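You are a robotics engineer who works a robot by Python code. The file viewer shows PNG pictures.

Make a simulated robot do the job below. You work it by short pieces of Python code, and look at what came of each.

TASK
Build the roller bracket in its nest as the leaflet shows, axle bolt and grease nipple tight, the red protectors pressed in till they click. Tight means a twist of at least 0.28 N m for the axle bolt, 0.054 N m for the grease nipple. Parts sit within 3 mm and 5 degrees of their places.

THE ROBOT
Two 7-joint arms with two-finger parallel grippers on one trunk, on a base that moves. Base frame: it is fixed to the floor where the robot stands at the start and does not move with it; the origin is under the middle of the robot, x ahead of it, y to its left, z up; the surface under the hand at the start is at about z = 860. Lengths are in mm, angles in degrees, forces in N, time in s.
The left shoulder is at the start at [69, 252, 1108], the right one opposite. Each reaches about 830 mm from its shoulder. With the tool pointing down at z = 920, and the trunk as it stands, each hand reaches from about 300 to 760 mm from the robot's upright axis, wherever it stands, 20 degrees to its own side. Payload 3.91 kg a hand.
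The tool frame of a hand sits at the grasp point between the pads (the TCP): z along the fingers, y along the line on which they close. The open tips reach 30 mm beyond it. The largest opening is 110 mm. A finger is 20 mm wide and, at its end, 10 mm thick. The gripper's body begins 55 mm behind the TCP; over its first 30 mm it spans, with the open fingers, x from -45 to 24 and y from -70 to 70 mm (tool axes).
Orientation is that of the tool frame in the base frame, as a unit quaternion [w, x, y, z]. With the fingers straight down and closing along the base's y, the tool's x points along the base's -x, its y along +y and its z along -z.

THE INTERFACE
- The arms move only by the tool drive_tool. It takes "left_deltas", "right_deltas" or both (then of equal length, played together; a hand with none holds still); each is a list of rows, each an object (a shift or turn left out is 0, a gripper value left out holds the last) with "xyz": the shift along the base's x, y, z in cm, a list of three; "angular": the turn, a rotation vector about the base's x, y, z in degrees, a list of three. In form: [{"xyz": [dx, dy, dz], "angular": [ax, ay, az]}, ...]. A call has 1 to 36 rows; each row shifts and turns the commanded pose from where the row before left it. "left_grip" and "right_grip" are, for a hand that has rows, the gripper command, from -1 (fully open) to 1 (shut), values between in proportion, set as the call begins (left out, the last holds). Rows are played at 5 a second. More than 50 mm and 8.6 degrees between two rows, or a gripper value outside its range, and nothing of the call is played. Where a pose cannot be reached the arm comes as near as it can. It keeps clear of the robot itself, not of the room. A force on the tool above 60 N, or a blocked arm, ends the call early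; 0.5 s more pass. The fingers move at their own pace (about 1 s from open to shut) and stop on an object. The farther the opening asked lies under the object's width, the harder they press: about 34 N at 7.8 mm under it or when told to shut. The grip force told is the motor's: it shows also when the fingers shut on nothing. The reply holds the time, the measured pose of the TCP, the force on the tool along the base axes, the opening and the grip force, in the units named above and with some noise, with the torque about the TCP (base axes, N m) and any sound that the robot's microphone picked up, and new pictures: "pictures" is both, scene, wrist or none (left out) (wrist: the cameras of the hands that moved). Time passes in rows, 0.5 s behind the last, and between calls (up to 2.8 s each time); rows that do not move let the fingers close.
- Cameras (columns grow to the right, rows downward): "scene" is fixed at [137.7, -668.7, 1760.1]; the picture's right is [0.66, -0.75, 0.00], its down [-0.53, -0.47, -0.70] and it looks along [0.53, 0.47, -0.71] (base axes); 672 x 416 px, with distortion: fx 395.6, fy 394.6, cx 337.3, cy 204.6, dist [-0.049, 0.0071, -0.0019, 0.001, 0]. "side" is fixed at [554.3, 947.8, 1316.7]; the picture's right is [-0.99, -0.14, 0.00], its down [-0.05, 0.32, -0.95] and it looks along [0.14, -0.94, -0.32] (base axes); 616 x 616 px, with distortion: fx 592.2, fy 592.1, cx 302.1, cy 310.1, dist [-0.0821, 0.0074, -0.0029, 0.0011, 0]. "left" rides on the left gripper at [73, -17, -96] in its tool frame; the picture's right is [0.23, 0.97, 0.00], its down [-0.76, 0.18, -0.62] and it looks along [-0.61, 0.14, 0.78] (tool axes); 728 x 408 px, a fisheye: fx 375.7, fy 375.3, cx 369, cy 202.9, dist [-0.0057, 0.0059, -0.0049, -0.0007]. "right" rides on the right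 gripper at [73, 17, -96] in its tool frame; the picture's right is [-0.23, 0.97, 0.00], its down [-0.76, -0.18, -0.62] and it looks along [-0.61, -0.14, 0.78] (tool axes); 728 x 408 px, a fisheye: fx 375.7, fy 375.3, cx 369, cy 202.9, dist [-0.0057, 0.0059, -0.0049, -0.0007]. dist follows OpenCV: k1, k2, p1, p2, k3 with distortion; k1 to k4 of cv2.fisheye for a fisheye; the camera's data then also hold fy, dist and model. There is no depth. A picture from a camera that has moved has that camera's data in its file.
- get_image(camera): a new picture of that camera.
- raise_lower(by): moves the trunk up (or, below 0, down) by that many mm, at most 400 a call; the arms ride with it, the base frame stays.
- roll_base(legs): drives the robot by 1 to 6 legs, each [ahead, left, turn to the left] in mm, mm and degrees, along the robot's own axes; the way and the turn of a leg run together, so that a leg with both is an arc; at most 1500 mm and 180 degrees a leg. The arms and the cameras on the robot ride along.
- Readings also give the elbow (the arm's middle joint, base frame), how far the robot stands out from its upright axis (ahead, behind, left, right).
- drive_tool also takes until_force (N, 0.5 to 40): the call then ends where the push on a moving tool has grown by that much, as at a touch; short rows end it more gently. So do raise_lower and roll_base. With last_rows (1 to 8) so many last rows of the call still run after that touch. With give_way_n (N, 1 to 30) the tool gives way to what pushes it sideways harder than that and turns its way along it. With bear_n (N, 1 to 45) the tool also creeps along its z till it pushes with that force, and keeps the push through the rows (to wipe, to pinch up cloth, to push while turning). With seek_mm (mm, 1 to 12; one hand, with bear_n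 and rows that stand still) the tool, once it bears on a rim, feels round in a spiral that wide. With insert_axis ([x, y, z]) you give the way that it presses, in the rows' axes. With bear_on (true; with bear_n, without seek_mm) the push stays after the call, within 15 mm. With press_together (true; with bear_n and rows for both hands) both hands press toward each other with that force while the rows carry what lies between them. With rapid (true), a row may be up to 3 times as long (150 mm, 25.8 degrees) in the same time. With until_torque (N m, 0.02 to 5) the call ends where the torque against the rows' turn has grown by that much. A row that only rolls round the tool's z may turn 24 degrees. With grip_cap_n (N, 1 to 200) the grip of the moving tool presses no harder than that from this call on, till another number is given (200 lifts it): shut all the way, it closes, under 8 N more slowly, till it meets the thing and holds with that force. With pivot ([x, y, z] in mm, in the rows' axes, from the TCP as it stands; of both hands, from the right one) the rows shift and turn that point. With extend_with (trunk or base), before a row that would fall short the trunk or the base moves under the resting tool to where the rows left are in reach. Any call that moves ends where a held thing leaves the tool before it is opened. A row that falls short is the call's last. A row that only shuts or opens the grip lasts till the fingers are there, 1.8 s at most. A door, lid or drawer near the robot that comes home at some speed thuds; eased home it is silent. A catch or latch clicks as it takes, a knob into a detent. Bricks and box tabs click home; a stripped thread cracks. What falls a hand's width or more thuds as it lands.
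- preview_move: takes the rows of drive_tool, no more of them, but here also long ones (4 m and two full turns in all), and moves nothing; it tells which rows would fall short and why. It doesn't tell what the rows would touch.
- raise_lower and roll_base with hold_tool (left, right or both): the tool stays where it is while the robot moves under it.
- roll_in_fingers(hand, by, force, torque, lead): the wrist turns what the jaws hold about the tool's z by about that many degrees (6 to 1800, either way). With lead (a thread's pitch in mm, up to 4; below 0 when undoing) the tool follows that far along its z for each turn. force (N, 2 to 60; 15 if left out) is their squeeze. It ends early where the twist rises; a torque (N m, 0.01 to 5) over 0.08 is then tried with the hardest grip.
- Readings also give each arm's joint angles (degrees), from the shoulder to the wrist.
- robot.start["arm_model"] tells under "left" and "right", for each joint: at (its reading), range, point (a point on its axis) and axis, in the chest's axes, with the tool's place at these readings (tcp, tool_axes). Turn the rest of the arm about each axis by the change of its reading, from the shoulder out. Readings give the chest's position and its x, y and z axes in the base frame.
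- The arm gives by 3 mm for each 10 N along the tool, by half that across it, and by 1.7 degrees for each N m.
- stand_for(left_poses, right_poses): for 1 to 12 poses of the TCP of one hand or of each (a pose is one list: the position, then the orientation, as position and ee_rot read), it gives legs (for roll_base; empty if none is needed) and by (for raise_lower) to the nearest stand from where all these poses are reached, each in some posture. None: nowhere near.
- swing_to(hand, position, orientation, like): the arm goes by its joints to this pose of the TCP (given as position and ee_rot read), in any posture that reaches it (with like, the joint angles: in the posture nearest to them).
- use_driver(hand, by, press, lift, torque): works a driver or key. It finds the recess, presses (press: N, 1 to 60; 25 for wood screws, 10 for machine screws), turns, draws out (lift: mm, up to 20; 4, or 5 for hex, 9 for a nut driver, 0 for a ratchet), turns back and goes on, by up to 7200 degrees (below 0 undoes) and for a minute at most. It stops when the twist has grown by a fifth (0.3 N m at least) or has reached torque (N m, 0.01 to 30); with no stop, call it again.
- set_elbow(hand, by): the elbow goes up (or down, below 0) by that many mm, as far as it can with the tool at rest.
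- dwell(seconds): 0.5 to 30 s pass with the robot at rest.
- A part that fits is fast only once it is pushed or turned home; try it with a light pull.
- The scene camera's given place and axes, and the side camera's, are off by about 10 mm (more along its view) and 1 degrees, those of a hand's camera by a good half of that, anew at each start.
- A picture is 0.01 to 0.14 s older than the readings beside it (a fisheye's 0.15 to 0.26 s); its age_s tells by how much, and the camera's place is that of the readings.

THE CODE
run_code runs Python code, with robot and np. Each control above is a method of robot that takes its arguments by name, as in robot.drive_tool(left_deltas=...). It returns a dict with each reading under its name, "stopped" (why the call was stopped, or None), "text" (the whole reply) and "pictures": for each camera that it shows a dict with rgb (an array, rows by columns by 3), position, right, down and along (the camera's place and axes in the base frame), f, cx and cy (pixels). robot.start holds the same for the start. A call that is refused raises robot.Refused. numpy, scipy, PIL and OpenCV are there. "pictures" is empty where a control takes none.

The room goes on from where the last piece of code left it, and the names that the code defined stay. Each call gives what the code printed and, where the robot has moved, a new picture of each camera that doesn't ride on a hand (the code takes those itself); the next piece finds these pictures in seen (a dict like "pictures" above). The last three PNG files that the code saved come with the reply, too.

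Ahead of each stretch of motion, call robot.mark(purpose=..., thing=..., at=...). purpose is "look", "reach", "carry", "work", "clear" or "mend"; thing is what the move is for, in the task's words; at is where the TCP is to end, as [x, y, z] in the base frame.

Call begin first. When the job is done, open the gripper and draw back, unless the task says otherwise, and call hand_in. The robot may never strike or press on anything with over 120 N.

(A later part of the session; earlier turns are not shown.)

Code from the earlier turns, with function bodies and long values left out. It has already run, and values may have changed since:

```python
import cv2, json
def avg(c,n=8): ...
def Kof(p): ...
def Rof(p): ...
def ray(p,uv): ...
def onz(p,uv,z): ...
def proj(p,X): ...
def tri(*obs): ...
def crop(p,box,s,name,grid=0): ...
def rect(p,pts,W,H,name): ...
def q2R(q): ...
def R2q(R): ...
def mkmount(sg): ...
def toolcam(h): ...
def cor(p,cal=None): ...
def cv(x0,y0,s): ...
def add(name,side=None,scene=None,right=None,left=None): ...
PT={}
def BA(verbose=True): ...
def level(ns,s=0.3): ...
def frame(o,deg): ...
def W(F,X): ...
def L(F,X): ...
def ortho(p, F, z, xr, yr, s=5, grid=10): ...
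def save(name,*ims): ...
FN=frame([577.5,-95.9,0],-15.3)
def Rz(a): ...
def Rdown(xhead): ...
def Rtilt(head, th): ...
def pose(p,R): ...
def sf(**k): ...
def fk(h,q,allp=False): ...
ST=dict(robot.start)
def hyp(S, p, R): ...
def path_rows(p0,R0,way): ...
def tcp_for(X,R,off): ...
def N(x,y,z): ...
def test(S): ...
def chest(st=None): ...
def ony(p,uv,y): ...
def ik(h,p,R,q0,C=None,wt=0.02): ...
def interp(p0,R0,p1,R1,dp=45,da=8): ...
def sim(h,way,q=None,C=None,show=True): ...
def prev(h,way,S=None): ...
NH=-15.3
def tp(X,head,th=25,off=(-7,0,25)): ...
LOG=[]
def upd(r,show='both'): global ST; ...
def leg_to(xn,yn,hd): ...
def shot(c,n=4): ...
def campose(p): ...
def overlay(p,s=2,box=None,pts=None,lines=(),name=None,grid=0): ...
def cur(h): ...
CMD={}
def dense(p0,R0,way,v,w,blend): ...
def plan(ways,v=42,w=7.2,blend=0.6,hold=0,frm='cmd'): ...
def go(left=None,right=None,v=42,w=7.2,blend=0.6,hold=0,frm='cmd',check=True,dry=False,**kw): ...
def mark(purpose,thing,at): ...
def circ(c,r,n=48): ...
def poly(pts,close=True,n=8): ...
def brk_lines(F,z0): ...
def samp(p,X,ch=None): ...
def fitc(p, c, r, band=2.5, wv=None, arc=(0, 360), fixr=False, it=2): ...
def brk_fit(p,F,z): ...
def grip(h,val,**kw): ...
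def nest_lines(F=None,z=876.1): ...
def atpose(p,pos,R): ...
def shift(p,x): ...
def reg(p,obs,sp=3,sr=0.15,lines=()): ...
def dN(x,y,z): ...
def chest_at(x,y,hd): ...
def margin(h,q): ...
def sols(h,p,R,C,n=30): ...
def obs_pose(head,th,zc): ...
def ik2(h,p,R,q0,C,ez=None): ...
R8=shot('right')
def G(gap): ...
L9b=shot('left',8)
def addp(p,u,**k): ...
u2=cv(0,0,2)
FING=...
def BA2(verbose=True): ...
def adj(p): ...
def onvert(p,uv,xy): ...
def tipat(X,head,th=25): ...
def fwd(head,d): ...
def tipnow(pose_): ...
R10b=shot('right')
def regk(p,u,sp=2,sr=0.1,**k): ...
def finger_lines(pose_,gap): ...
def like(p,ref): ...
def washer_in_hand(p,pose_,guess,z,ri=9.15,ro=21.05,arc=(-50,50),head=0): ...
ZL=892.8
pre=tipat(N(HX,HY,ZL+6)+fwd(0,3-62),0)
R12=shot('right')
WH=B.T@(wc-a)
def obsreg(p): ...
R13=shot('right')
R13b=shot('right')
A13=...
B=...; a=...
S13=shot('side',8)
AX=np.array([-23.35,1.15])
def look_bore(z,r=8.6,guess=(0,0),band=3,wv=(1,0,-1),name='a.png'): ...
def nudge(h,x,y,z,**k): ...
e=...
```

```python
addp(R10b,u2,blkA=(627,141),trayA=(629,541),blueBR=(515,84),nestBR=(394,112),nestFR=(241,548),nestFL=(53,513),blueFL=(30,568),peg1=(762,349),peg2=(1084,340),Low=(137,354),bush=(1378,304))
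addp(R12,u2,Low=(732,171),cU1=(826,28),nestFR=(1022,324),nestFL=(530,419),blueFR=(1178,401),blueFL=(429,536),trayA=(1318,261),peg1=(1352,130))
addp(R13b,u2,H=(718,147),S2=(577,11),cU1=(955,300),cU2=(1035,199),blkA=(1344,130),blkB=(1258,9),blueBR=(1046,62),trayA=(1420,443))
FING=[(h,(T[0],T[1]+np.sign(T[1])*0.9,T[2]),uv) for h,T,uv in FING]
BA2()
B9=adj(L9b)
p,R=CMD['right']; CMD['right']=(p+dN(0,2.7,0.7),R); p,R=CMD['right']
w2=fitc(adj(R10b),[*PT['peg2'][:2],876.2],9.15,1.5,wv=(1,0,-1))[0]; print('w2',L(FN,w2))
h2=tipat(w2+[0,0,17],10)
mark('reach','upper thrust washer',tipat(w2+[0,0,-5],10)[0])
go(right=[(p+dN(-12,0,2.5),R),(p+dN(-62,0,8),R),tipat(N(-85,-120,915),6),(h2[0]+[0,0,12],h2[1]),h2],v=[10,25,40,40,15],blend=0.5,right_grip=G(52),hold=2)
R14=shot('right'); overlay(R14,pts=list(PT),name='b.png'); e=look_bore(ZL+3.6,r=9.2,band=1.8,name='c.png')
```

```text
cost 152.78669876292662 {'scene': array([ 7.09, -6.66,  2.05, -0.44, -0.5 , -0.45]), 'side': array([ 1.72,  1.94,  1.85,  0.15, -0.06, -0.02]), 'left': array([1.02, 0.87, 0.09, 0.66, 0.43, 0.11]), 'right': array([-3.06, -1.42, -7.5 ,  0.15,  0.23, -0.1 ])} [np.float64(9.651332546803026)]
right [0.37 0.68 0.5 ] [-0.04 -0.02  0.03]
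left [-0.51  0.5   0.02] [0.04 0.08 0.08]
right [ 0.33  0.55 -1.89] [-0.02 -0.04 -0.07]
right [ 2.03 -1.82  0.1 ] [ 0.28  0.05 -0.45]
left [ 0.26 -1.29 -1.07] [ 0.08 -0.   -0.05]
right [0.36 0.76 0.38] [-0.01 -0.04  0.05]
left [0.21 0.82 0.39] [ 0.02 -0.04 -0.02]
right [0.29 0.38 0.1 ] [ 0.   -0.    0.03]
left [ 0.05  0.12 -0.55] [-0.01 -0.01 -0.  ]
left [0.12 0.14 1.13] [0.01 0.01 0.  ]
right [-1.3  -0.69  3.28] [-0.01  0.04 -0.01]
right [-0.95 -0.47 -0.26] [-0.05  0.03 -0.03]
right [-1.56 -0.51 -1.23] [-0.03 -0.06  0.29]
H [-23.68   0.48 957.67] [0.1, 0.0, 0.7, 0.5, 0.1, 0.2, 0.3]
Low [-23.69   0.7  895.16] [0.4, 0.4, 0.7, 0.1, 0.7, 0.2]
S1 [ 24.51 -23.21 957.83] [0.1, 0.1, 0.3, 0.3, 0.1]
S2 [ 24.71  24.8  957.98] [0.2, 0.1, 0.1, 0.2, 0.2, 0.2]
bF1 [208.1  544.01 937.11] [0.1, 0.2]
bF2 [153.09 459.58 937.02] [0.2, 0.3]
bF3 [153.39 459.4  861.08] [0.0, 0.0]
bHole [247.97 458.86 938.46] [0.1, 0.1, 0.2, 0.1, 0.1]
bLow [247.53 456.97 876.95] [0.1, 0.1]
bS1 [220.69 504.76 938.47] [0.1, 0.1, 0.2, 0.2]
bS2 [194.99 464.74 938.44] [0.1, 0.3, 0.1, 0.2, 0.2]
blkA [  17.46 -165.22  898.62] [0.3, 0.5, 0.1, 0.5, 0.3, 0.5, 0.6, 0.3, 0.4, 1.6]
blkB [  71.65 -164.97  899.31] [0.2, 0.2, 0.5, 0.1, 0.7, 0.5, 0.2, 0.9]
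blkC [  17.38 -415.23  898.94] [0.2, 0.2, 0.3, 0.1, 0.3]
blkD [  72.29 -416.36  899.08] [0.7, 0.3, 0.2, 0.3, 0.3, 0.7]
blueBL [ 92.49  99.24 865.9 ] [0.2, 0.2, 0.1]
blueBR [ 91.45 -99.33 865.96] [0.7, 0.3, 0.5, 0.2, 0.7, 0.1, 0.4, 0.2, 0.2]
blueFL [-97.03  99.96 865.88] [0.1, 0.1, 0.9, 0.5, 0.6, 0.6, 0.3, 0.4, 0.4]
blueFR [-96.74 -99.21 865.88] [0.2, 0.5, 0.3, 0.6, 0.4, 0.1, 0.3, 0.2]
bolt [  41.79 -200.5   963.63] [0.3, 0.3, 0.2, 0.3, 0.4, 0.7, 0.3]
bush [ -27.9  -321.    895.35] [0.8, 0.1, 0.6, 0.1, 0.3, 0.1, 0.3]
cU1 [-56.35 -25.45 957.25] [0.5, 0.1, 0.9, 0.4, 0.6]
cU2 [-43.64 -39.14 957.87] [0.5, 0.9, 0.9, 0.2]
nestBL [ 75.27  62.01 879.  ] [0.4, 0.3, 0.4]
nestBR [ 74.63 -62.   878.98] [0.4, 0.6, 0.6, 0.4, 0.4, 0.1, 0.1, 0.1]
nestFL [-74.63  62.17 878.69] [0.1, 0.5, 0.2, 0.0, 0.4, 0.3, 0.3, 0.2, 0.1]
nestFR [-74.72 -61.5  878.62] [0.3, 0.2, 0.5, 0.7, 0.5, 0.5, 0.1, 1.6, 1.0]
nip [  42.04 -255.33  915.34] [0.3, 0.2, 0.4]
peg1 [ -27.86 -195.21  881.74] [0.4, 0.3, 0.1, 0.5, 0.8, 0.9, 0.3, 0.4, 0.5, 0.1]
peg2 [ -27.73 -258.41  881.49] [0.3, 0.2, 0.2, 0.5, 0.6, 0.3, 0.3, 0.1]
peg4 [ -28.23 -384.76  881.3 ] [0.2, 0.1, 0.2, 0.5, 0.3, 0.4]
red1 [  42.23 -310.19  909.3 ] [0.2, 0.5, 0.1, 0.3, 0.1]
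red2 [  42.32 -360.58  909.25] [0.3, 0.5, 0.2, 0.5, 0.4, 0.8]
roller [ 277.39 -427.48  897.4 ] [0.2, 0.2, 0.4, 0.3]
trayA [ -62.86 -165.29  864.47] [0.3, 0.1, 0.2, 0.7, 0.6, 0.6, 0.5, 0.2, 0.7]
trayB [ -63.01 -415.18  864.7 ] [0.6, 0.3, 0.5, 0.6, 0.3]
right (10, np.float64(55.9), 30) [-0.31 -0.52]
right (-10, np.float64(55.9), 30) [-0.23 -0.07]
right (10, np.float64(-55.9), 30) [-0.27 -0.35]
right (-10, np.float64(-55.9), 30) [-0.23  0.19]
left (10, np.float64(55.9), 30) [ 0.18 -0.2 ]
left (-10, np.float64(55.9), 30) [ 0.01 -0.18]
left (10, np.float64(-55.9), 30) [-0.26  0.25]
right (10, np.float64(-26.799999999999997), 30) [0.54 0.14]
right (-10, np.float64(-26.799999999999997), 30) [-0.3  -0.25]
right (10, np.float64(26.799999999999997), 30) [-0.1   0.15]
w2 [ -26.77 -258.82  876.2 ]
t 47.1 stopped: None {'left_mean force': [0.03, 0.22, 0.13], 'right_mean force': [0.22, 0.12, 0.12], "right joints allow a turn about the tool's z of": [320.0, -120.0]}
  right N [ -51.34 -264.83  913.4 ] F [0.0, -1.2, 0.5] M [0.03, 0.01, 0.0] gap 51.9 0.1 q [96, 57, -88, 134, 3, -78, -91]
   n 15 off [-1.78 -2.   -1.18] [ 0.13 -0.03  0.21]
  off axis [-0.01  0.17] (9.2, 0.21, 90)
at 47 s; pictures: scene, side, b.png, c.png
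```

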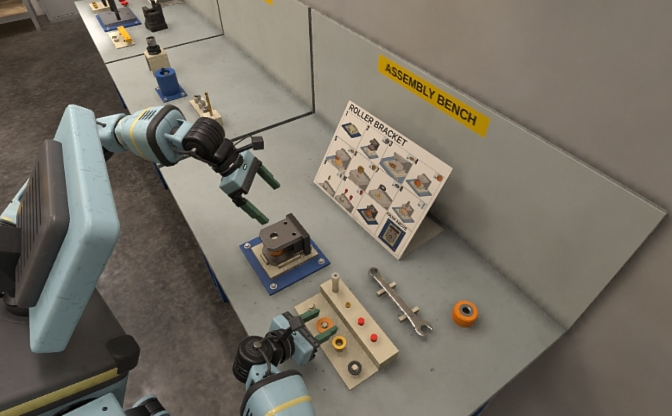

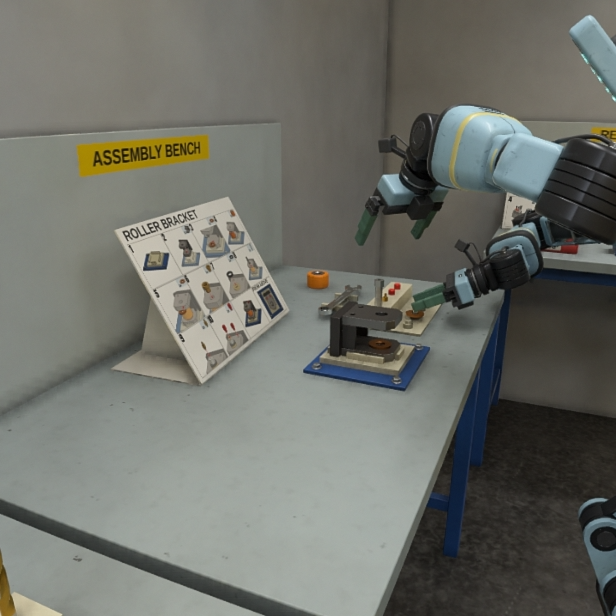

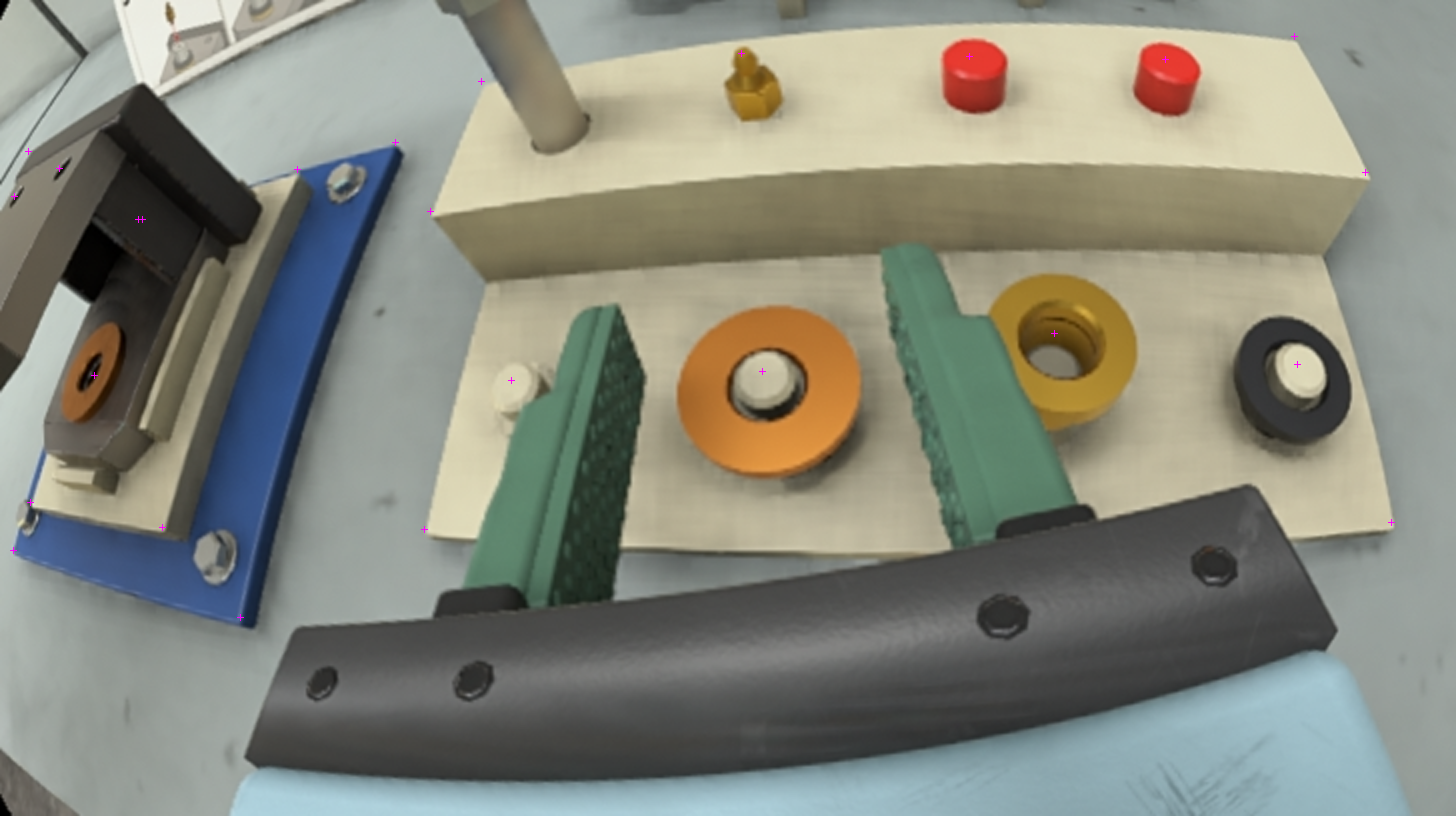

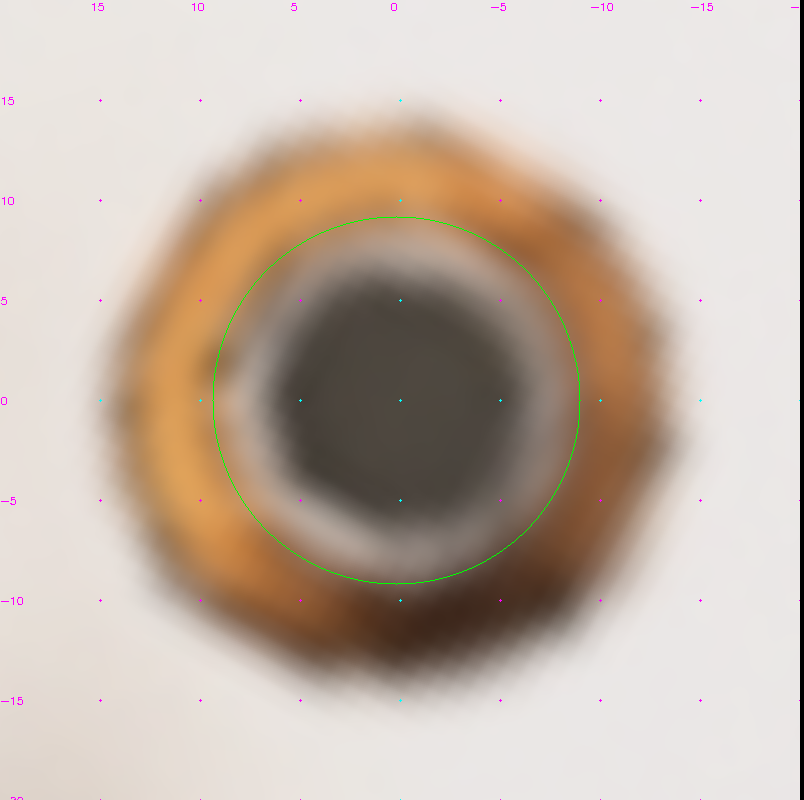

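```python
ZL,ZU,ZT,ZW=894.65,942.4,957.6,878.05
R14=shot('right')
A14=regk(R14,u2,sp=3,blkA=(433,216),blkB=(485,86),blkC=(1367,178),blkD=(1297,41),trayA=(426,536),trayB=(1393,529),peg2=(766,380),peg4=(1300,371),bush=(1058,341),red1=(974,64),red2=(1170,68),blueBR=(398,145),nestBR=(299,173),nestFR=(161,533),blueFR=(242,623))
print(tipnow(campose(A14)),tipnow(CMD['right']),tipnow(cur('right')))
ci=fitc(A14,[*PT['peg2'][:2],ZW],9.15,1.5,wv=(1,0,-1)); w2=ci[0]; print(L(FN,w2),ci[1:])
g2=tipat(np.r_[w2[:2],ZW-5.2]+fwd(10,3),10)
a=campose(A14)[0]; CMD['right']=((a+CMD['right'][0])/2*0.5+a*0.5,CMD['right'][1])
go(right=[g2],v=7,blend=0.4,hold=2)
R15=shot('right'); overlay(R15,pts=list(PT),name='b.png');
```

```text
reg [1.17 0.97 0.72] [-0.09 -0.07 -0.02] res 3.0
[ -27.24 -260.41  891.79] [ -26.77 -258.82  893.2 ] [ -28.56 -260.69  892.04]
[ -27.36 -257.97  878.05] (9.26, 0.05, 90)
t 48.4 stopped: None {'left_mean force': [0.36, 0.34, 0.33], 'right_mean force': [-0.79, 0.17, -0.26], "right joints allow a turn about the tool's z of": [320.0, -120.0]}
  right N [ -46.25 -260.33  896.6 ] F [-0.7, 0.2, 0.3] M [0.06, -0.01, -0.02] gap 51.9 0.2 q [94, 55, -89, 131, 1, -77, -90]
   n 6 off [0.94 1.14 2.37] [ 0.13 -0.03  0.21]
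at 48 s; pictures: scene, side, b.png
```

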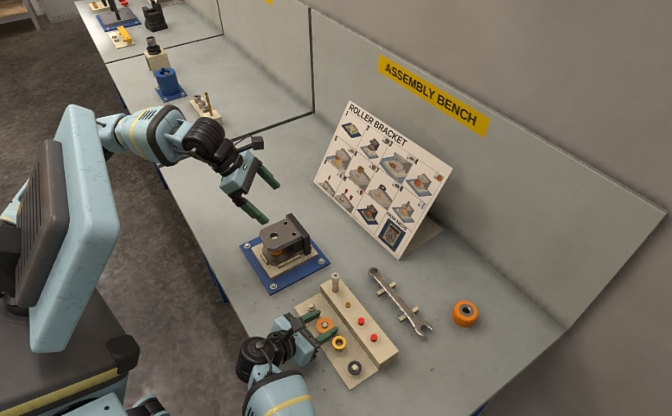

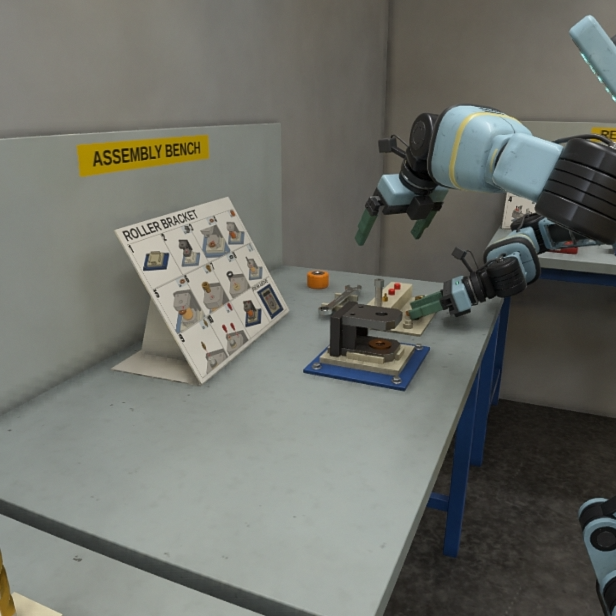

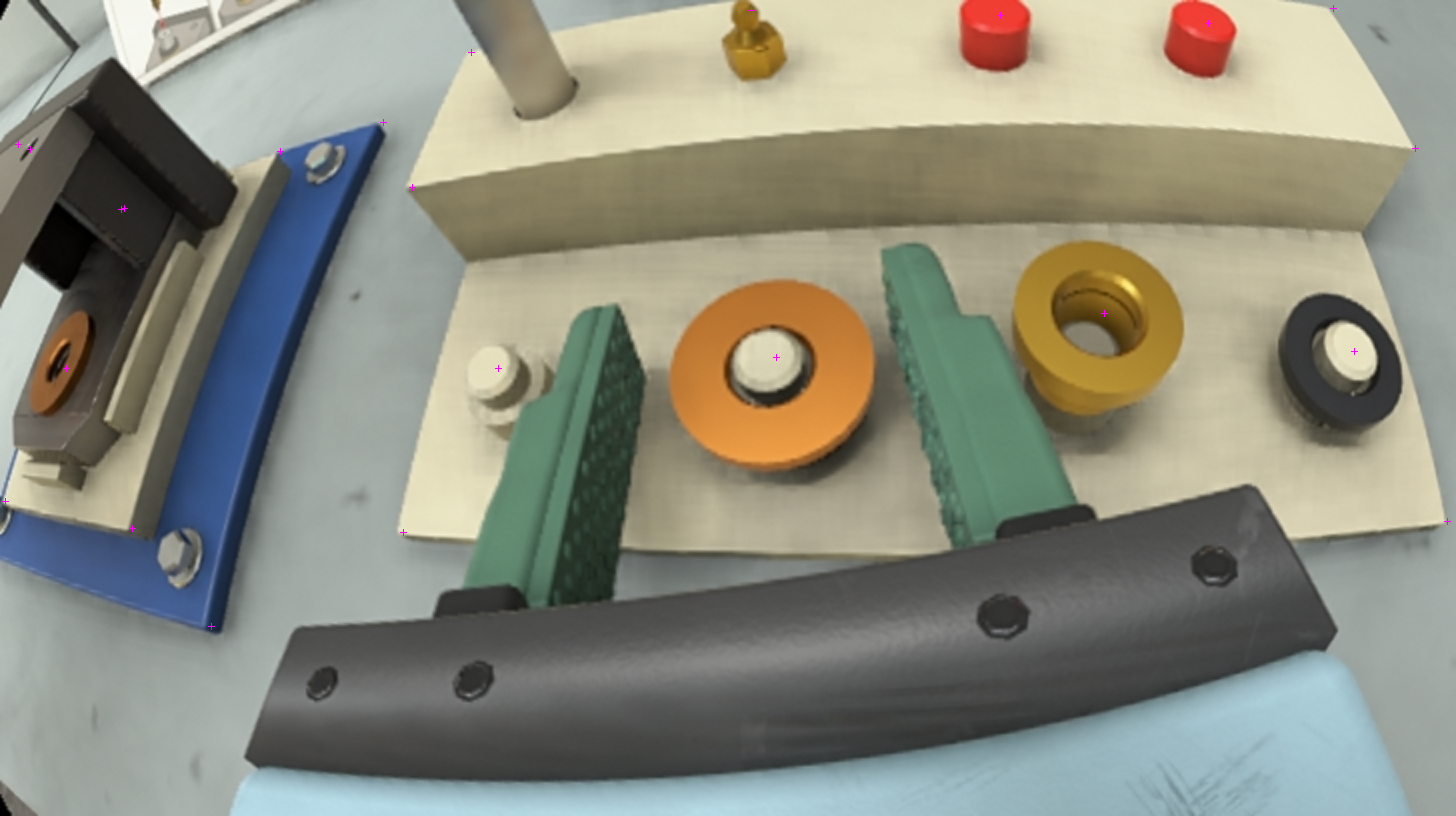

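```python
def patch(p,X,h,s=0.25):
    g=np.arange(-h,h+1e-6,s); Gd=np.stack(np.meshgrid(g,g,indexing='ij'),-1); return samp(p,X+np.concatenate([Gd,np.zeros(Gd.shape[:2]+(1,))],-1)).astype(np.float32)
def autoreg(p,ref,names,sr=0.12):
    q=p
    for srch in (6,2):
        obs=[]
        for n in names:
            T=patch(ref,PT[n],5); S=patch(q,PT[n],5+srch)
            if np.isnan(T).any() or np.isnan(S).any(): continue
            m=cv2.matchTemplate(S,T,cv2.TM_CCOEFF_NORMED); i,j=np.unravel_index(m.argmax(),m.shape)
            if m.max()>0.85: obs.append((n,proj(cor(q),PT[n]+[i*.25-srch,j*.25-srch,0])))
        q=reg(p,obs,4,sr)
    print('  used',[o[0] for o in obs]); return q
TR=['blkA','blkB','blkC','blkD','trayA','trayB','peg2','peg4','blueBR','nestBR','nestFR','blueFR']
R15=shot('right'); A15=autoreg(R15,A14,TR); print(tipnow(campose(A15)),tipnow(g2))
def box_lines(pose_,x,y,z):
    T=lambda pts:pose_[0]+poly(pts)@pose_[1].T
    return [T([(x[0],yy,z[0]),(x[1],yy,z[0]),(x[1],yy,z[1]),(x[0],yy,z[1])]) for yy in y]
ps=campose(adj(R13b))
overlay(S13,7,(330,260,530,390),lines=box_lines(ps,(-45,24),(-70,70),(-55,-85))+box_lines(ps,(-45,-30),(20,),(-55,-120))+finger_lines(ps,42.2),name='a.png')
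save('b.png',ortho(adj(R8),FN,877,(0,320),(-500,-180),3,20))
crop(R8,(380,40,620,110),6,'c.png');
```

```text
reg [ 0.35 -1.37 -0.44] [-0.05 -0.06 -0.08] res 1.5
reg [ 0.33 -1.42 -0.34] [-0.06 -0.06 -0.08] res 1.8
  used ['blkA', 'blkB', 'blkC', 'trayA', 'peg2', 'peg4', 'blueBR', 'nestBR', 'nestFR', 'blueFR']
[ -22.67 -256.64  874.72] [ -24.4  -257.45  872.85]
at 48 s; pictures: a.png, b.png, c.png
```

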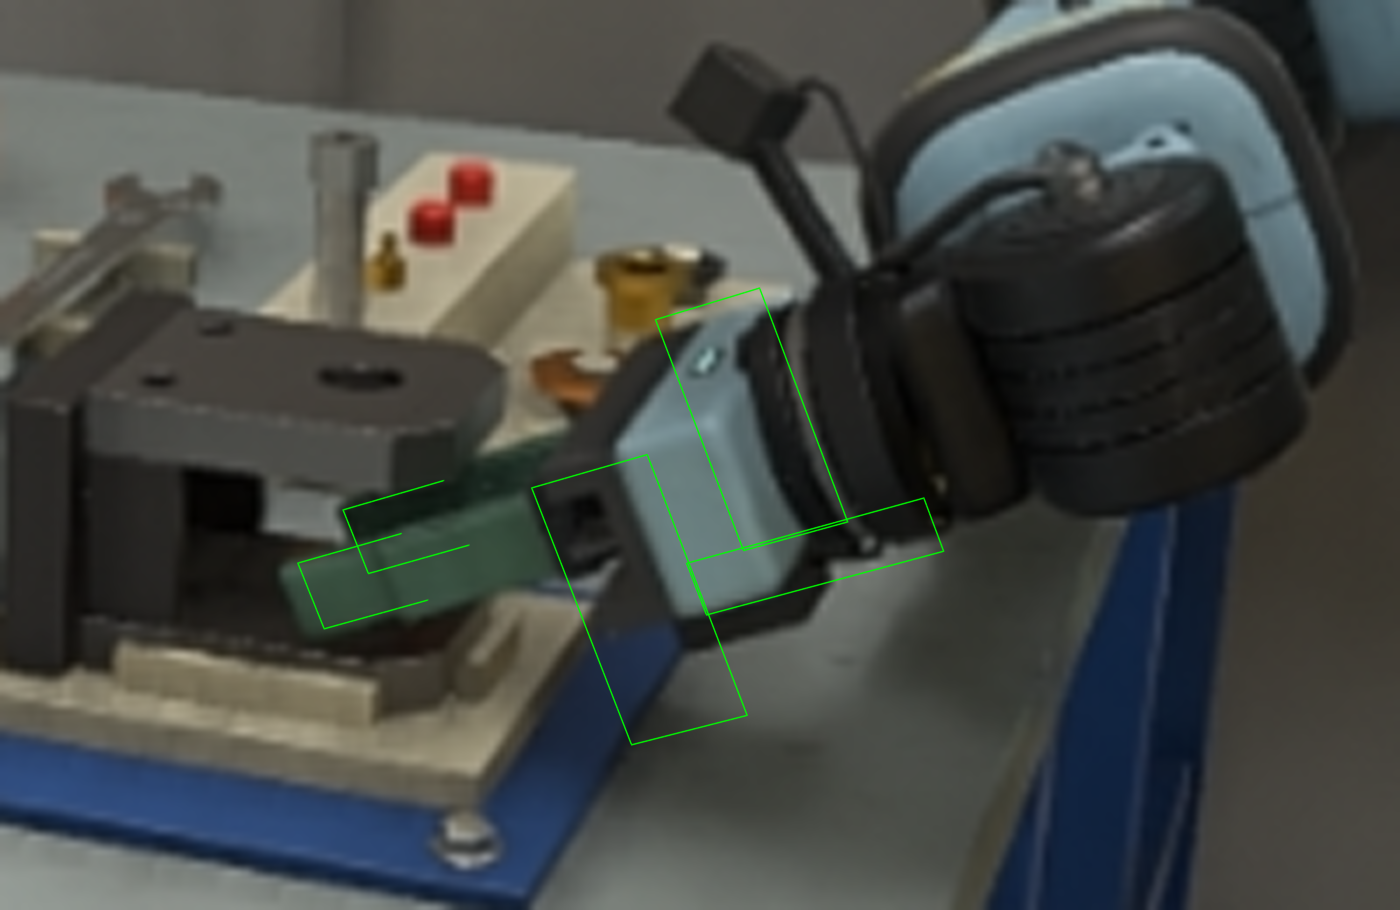

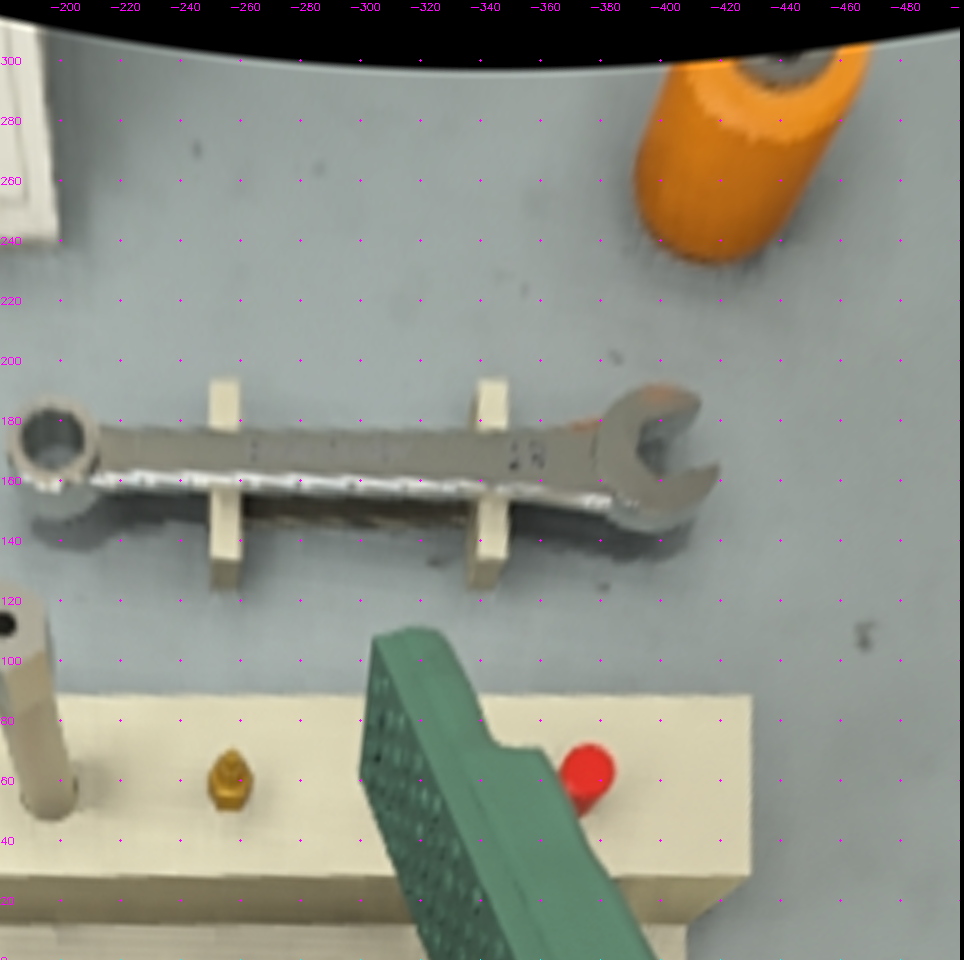

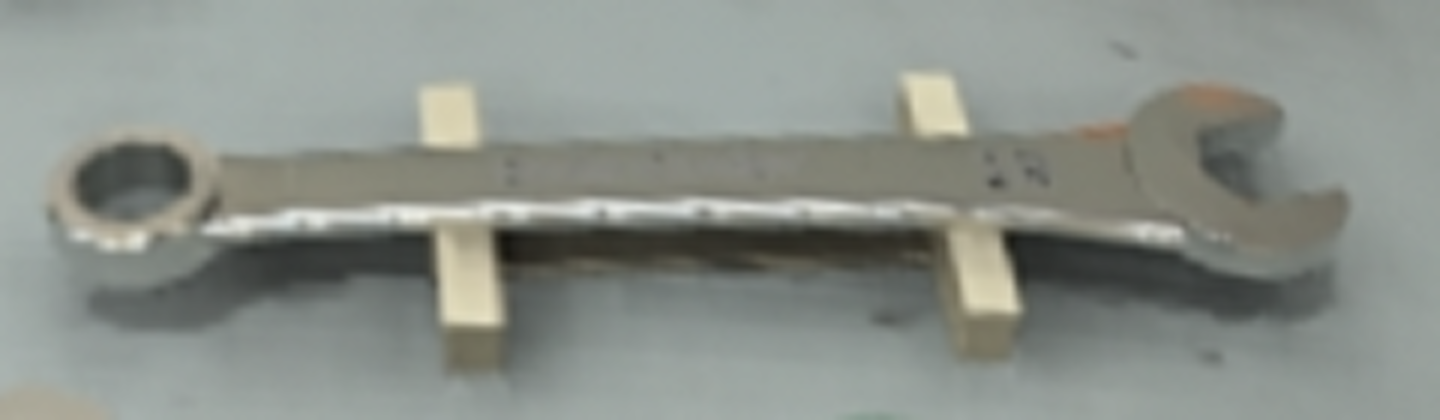

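```python
nudge('right',-1.5,-0.5,-2.4,hold=0)
grip('right',1,grip_cap_n=14)
R16=shot('right'); A16=autoreg(R16,A14,TR); print(tipnow(campose(A16)))
wc=washer_in_hand(A16,campose(A16),w2,ZW,head=10); a,B=campose(A16); WH=B.T@(wc-a); print('in hand',WH)
assert 38<ST['right_finger_gap']<43.5
RH=22; Rr=Rtilt(NH+RH,25)
rol=PT['roller'].copy()
hov=(rol+fwd(RH,-38)+[0,0,22]-Rr@WH,Rr)
p,R=CMD['right']
way=[(p+[0,0,20],R),tipat(N(-30,-275,945),10),tipat(N(110,-400,965),16),(hov[0]+fwd(RH,-30)+[0,0,20],Rr),hov]
q=sim('right',way+[tipat(np.r_[rol[:2],866],RH)])
mark('carry','upper thrust washer',rol+[0,0,4]-Rr@WH)
go(right=way,v=[12,30,40,40,20],blend=0.5,hold=2); print(L(FN,ST['right_elbow']))
R17=shot('right'); overlay(R17,pts=list(PT),name='b.png');
```

```text
t 48.9 stopped: None {"right joints allow a turn about the tool's z of": [320.0, -120.0]}
  right N [ -47.08 -261.08  894.2 ] F [0.0, 1.4, 0.1] M [0.0, 0.01, -0.01] gap 51.9 0.1 q [94, 55, -89, 131, 0, -77, -90]
   n 1 off [1.61 0.89 2.37] [ 0.13 -0.03  0.21]
t 50.1 stopped: None {'left_mean force': [0.03, -0.26, -0.08], 'right_mean force': [0.02, 0.07, 0.12], "right joints allow a turn about the tool's z of": [320.0, -120.0]}
  right N [ -47.02 -261.27  894.6 ] F [0.1, 0.4, -0.1] M [-0.03, -0.03, -0.01] gap 40.3 11.9 q [94, 55, -89, 131, 0, -77, -90]
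reg [ 1.12 -1.02 -0.69] [-0.08 -0.03  0.04] res 2.4
reg [ 1.08 -0.92 -0.64] [-0.1  -0.01  0.02] res 2.4
  used ['blkA', 'blkB', 'blkC', 'trayA', 'peg2', 'peg4', 'blueBR', 'nestBR', 'nestFR', 'blueFR']
[ -24.3  -257.07  872.03]
inner [ -27.34 -257.59  878.05] (9.23, 0.05, 90) outer [ -27.27 -257.47  878.05] (21.05, 0.05, 25)
in hand [-5.43 -0.02 24.67]
   [ 461. -336.  912.] [ 96.  56. -88. 133.   3. -79. -91.] err 0.0 elbow [ 178. -606. 1024.]
   [ 453. -351.  966.] [101.  61. -84. 138.  13. -80. -95.] err 0.0 elbow [ 165. -621. 1053.]
   [ 555. -511.  986.] [ 108.   73.  -84.  109.   34.  -37. -121.] err 0.0 elbow [ 107. -651. 1086.]
   [ 645. -592.  955.] [ 122.   60. -108.   73.   89.  -11. -172.] err 1.2 elbow [ 174. -621. 1108.]
   [ 675. -588.  935.] [ 119.   54. -109.   65.   90.   -8. -172.] err 6.4 elbow [ 204. -601. 1098.]
   [ 709. -584.  887.] [ 112.   45. -107.   52.   90.   -4. -172.] err 16.1 elbow [ 240. -566. 1067.]
t 54.4 stopped: None {'left_mean force': [0.35, 0.12, 0.38], 'right_mean force': [0.26, 0.11, -0.38], "right joints allow a turn about the tool's z of": [300.0, -160.0]}
  right N [ 223.49 -445.93  936.3 ] F [0.1, -1.0, 0.1] M [0.03, 0.0, 0.02] gap 40.3 12.5 q [135, 46, -142, 63, 59, 7, -121]
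   n 17 off [-0.07  3.32  1.56] [-0.12  0.   -0.11]
[-209.93 -556.   1147.5 ]
at 54 s; pictures: scene, side, b.png
```

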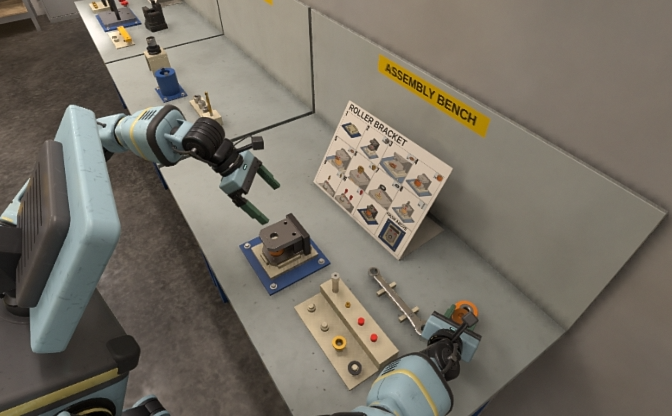

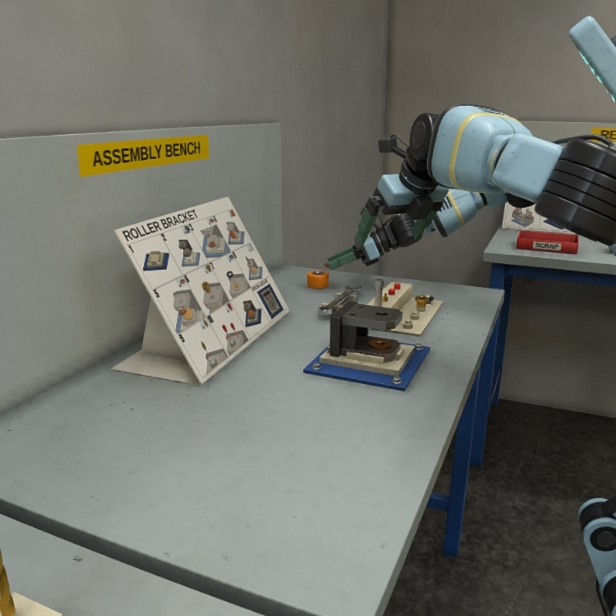

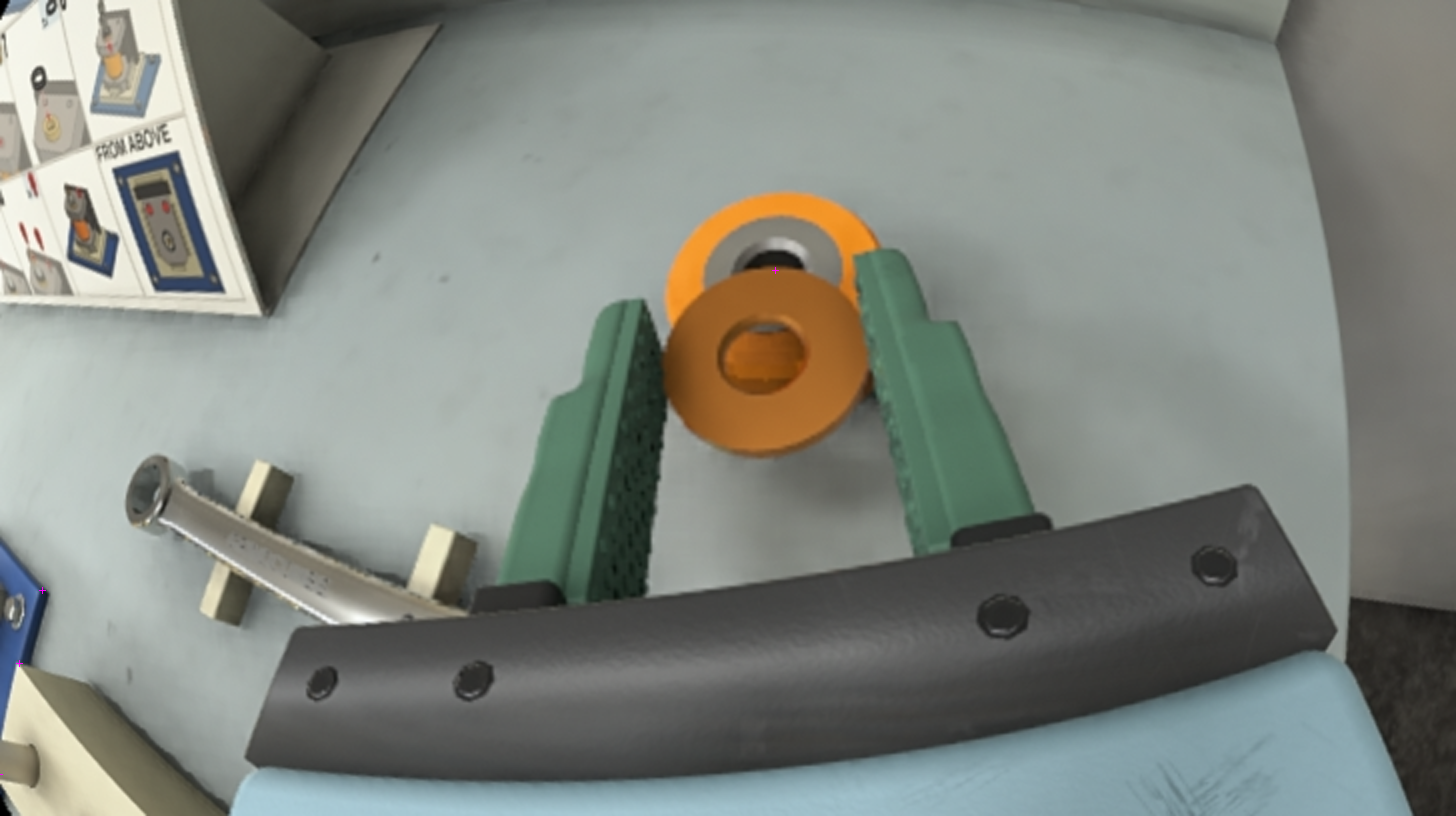

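```python
R17=shot('right',6)
print(L(FN,campose(R17)[0]),L(FN,cur('right')[0]),L(FN,CMD['right'][0]))
A17=regk(R17,u2,sp=1.5,blueBR=(44,591),blkB=(20,662))
for z in (895,897.4,900):
    hub=fitc(A17,[*rol[:2],z],16.5,3,wv=(1,0,-1),arc=[(RH-85,RH+85)]); tr=fitc(A17,[*rol[:2],z],27,4,wv=(-1,0,1),arc=[(RH-55,RH+85)]); print(z,L(FN,hub[0]),hub[1:],L(FN,tr[0]),tr[1:])
FR=frame([*rol[:2],0],NH+RH)
save('a.png',ortho(A17,FR,897.4,(-40,40),(-40,40),10,5))
save('b.png',crop(R16,(310,110,460,250),5,None),crop(R17,(310,110,460,250),5,None))
crop(R17,(0,0,120,160),7,'c.png')
go(right=[(rol+fwd(RH,-5)+[0,0,8]-Rr@WH,Rr),tipat(np.r_[rol[:2],866],RH)],dry=True)
```

```text
[ 223.77 -445.58  935.24] [ 223.49 -445.93  936.3 ] [ 223.56 -449.25  934.74]
reg [-0.37 -0.24  0.4 ] [ 0.02 -0.01 -0.  ] res 0.9
895 [ 278.81 -425.6   895.  ] (18.22, 0.05, 43) [ 277.48 -426.14  895.  ] (27.78, 0.06, 35)
897.4 [ 277.22 -426.46  897.4 ] (17.94, 0.05, 43) [ 275.91 -426.98  897.4 ] (27.34, 0.06, 35)
900 [ 275.5 -427.4  900. ] (17.63, 0.05, 43) [ 274.23 -427.93  900.  ] (26.87, 0.06, 35)
4 rows: every row is in reach
at 54 s; pictures: scene, side, a.png, b.png, c.png
```

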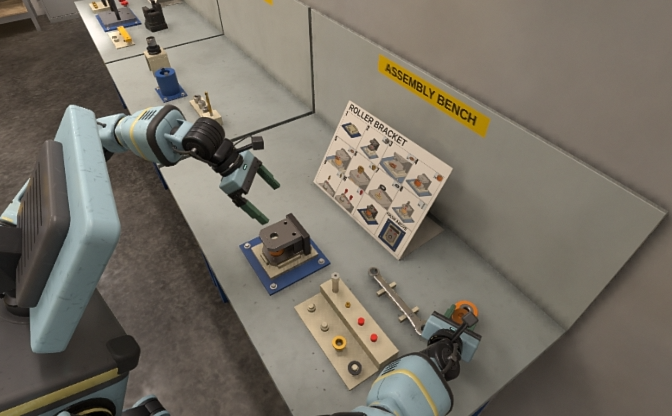

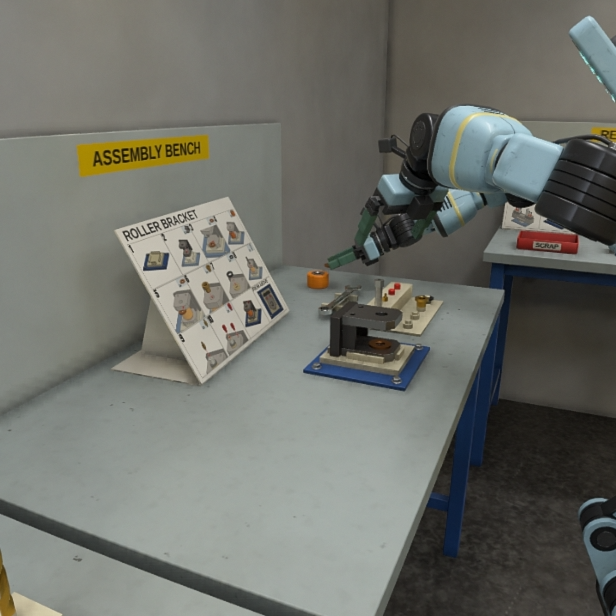

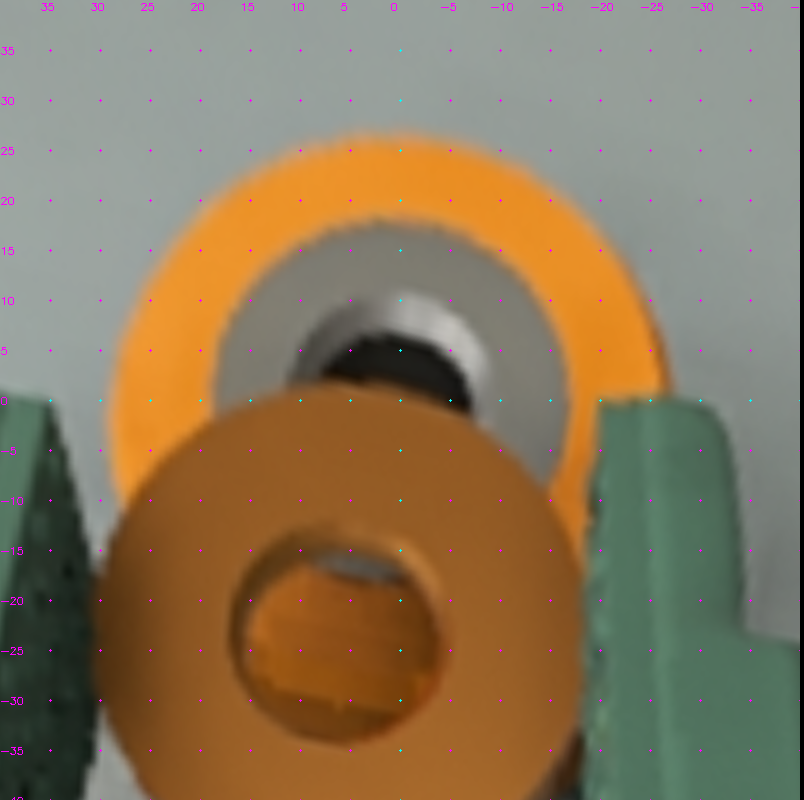

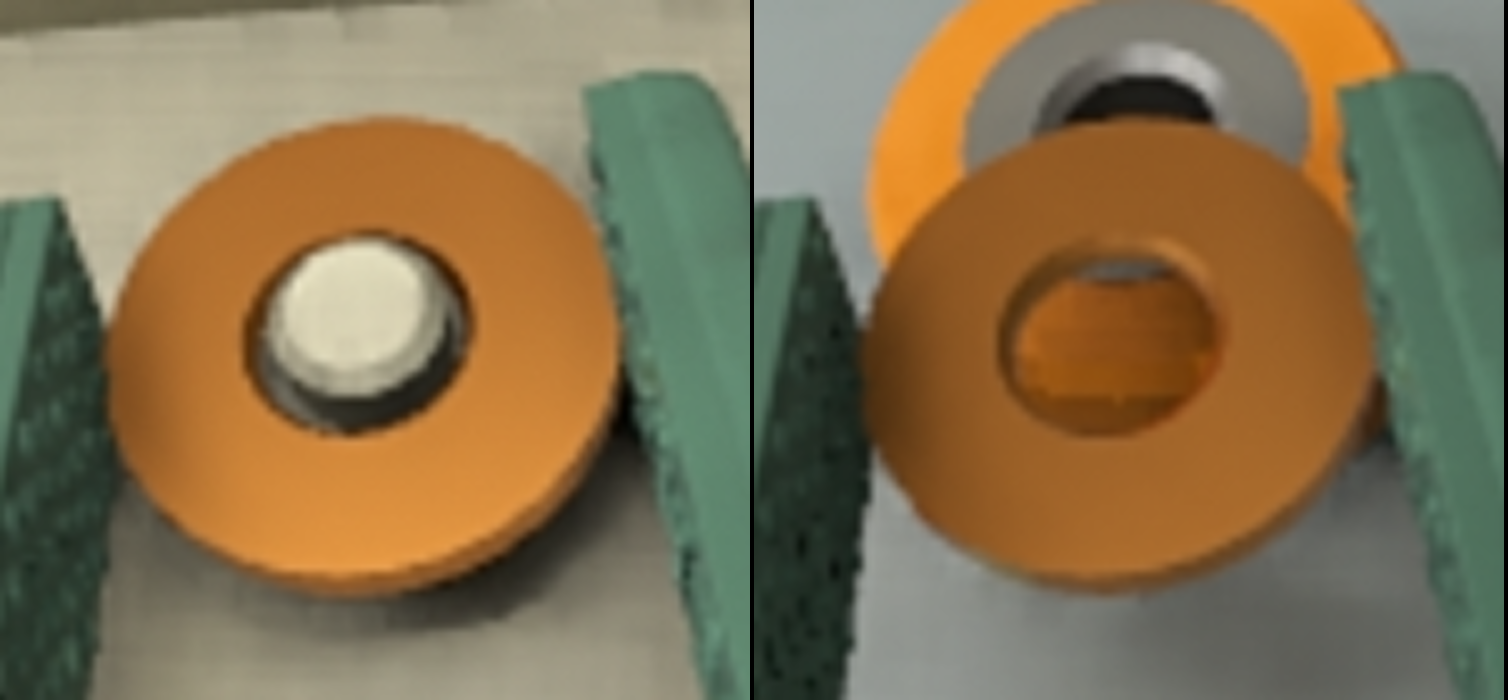

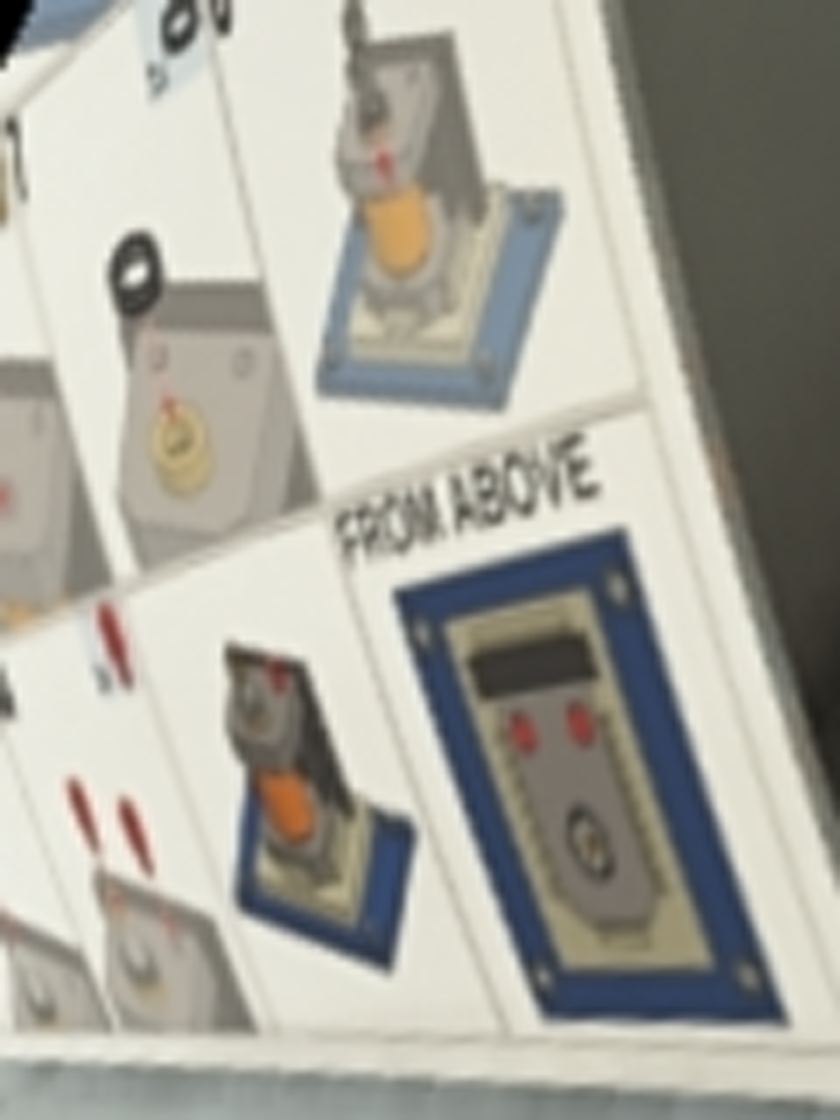

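```python
rol=N(277.2,-426.5,897.4)
CMD['right']=(campose(A17)[0]*0.7+CMD['right'][0]*0.3,CMD['right'][1])
t2=(rol+fwd(RH,-5)+[0,0,6]-Rr@WH,Rr)
go(right=[(t2[0]+[0,0,7],Rr),t2],v=[14,5],blend=0.4,hold=2)
def see_stack(p,zw):
    hub=fitc(p,rol,17.9,3,wv=(1,0,-1),arc=[(RH-30,RH+30)],fixr=True); tr=fitc(p,rol+fwd(RH,-1.4),27.3,4,wv=(-1,0,1),arc=[(RH-55,RH+60)],fixr=True); 
    a,B=campose(p); Fq=frame(np.r_[(tr[0]+fwd(RH,1.2))[:2],0],NH+RH); print('tread',L(FN,tr[0]),tr[1:],'washer rel',L(Fq,a+B@WH)); return Fq
R18=shot('right',6); Fq=see_stack(R18,903)
save('a.png',ortho(R18,Fq,897.4,(-40,40),(-40,40),10,5)); S18=shot('side',8); crop(S18,(295,240,375,300),14,'b.png');
```

```text
t 55.9 stopped: None {'left_mean force': [0.01, -0.19, -0.01], 'right_mean force': [-0.04, -0.12, -0.56], "right joints allow a turn about the tool's z of": [280.0, -140.0]}
  right N [ 255.17 -437.06  917.8 ] F [0.3, -0.2, -0.3] M [0.0, 0.02, 0.02] gap 40.3 13.0 q [127, 39, -140, 48, 43, 12, -101]
   n 7 off [ 1.21 -1.15 -0.95] [-0.09  0.08 -0.21]
tread [ 276.82 -427.45  897.4 ] (27.3, 0.09, 29) washer rel [ -4.26  -0.75 903.56]
at 56 s; pictures: scene, side, a.png, b.png
```

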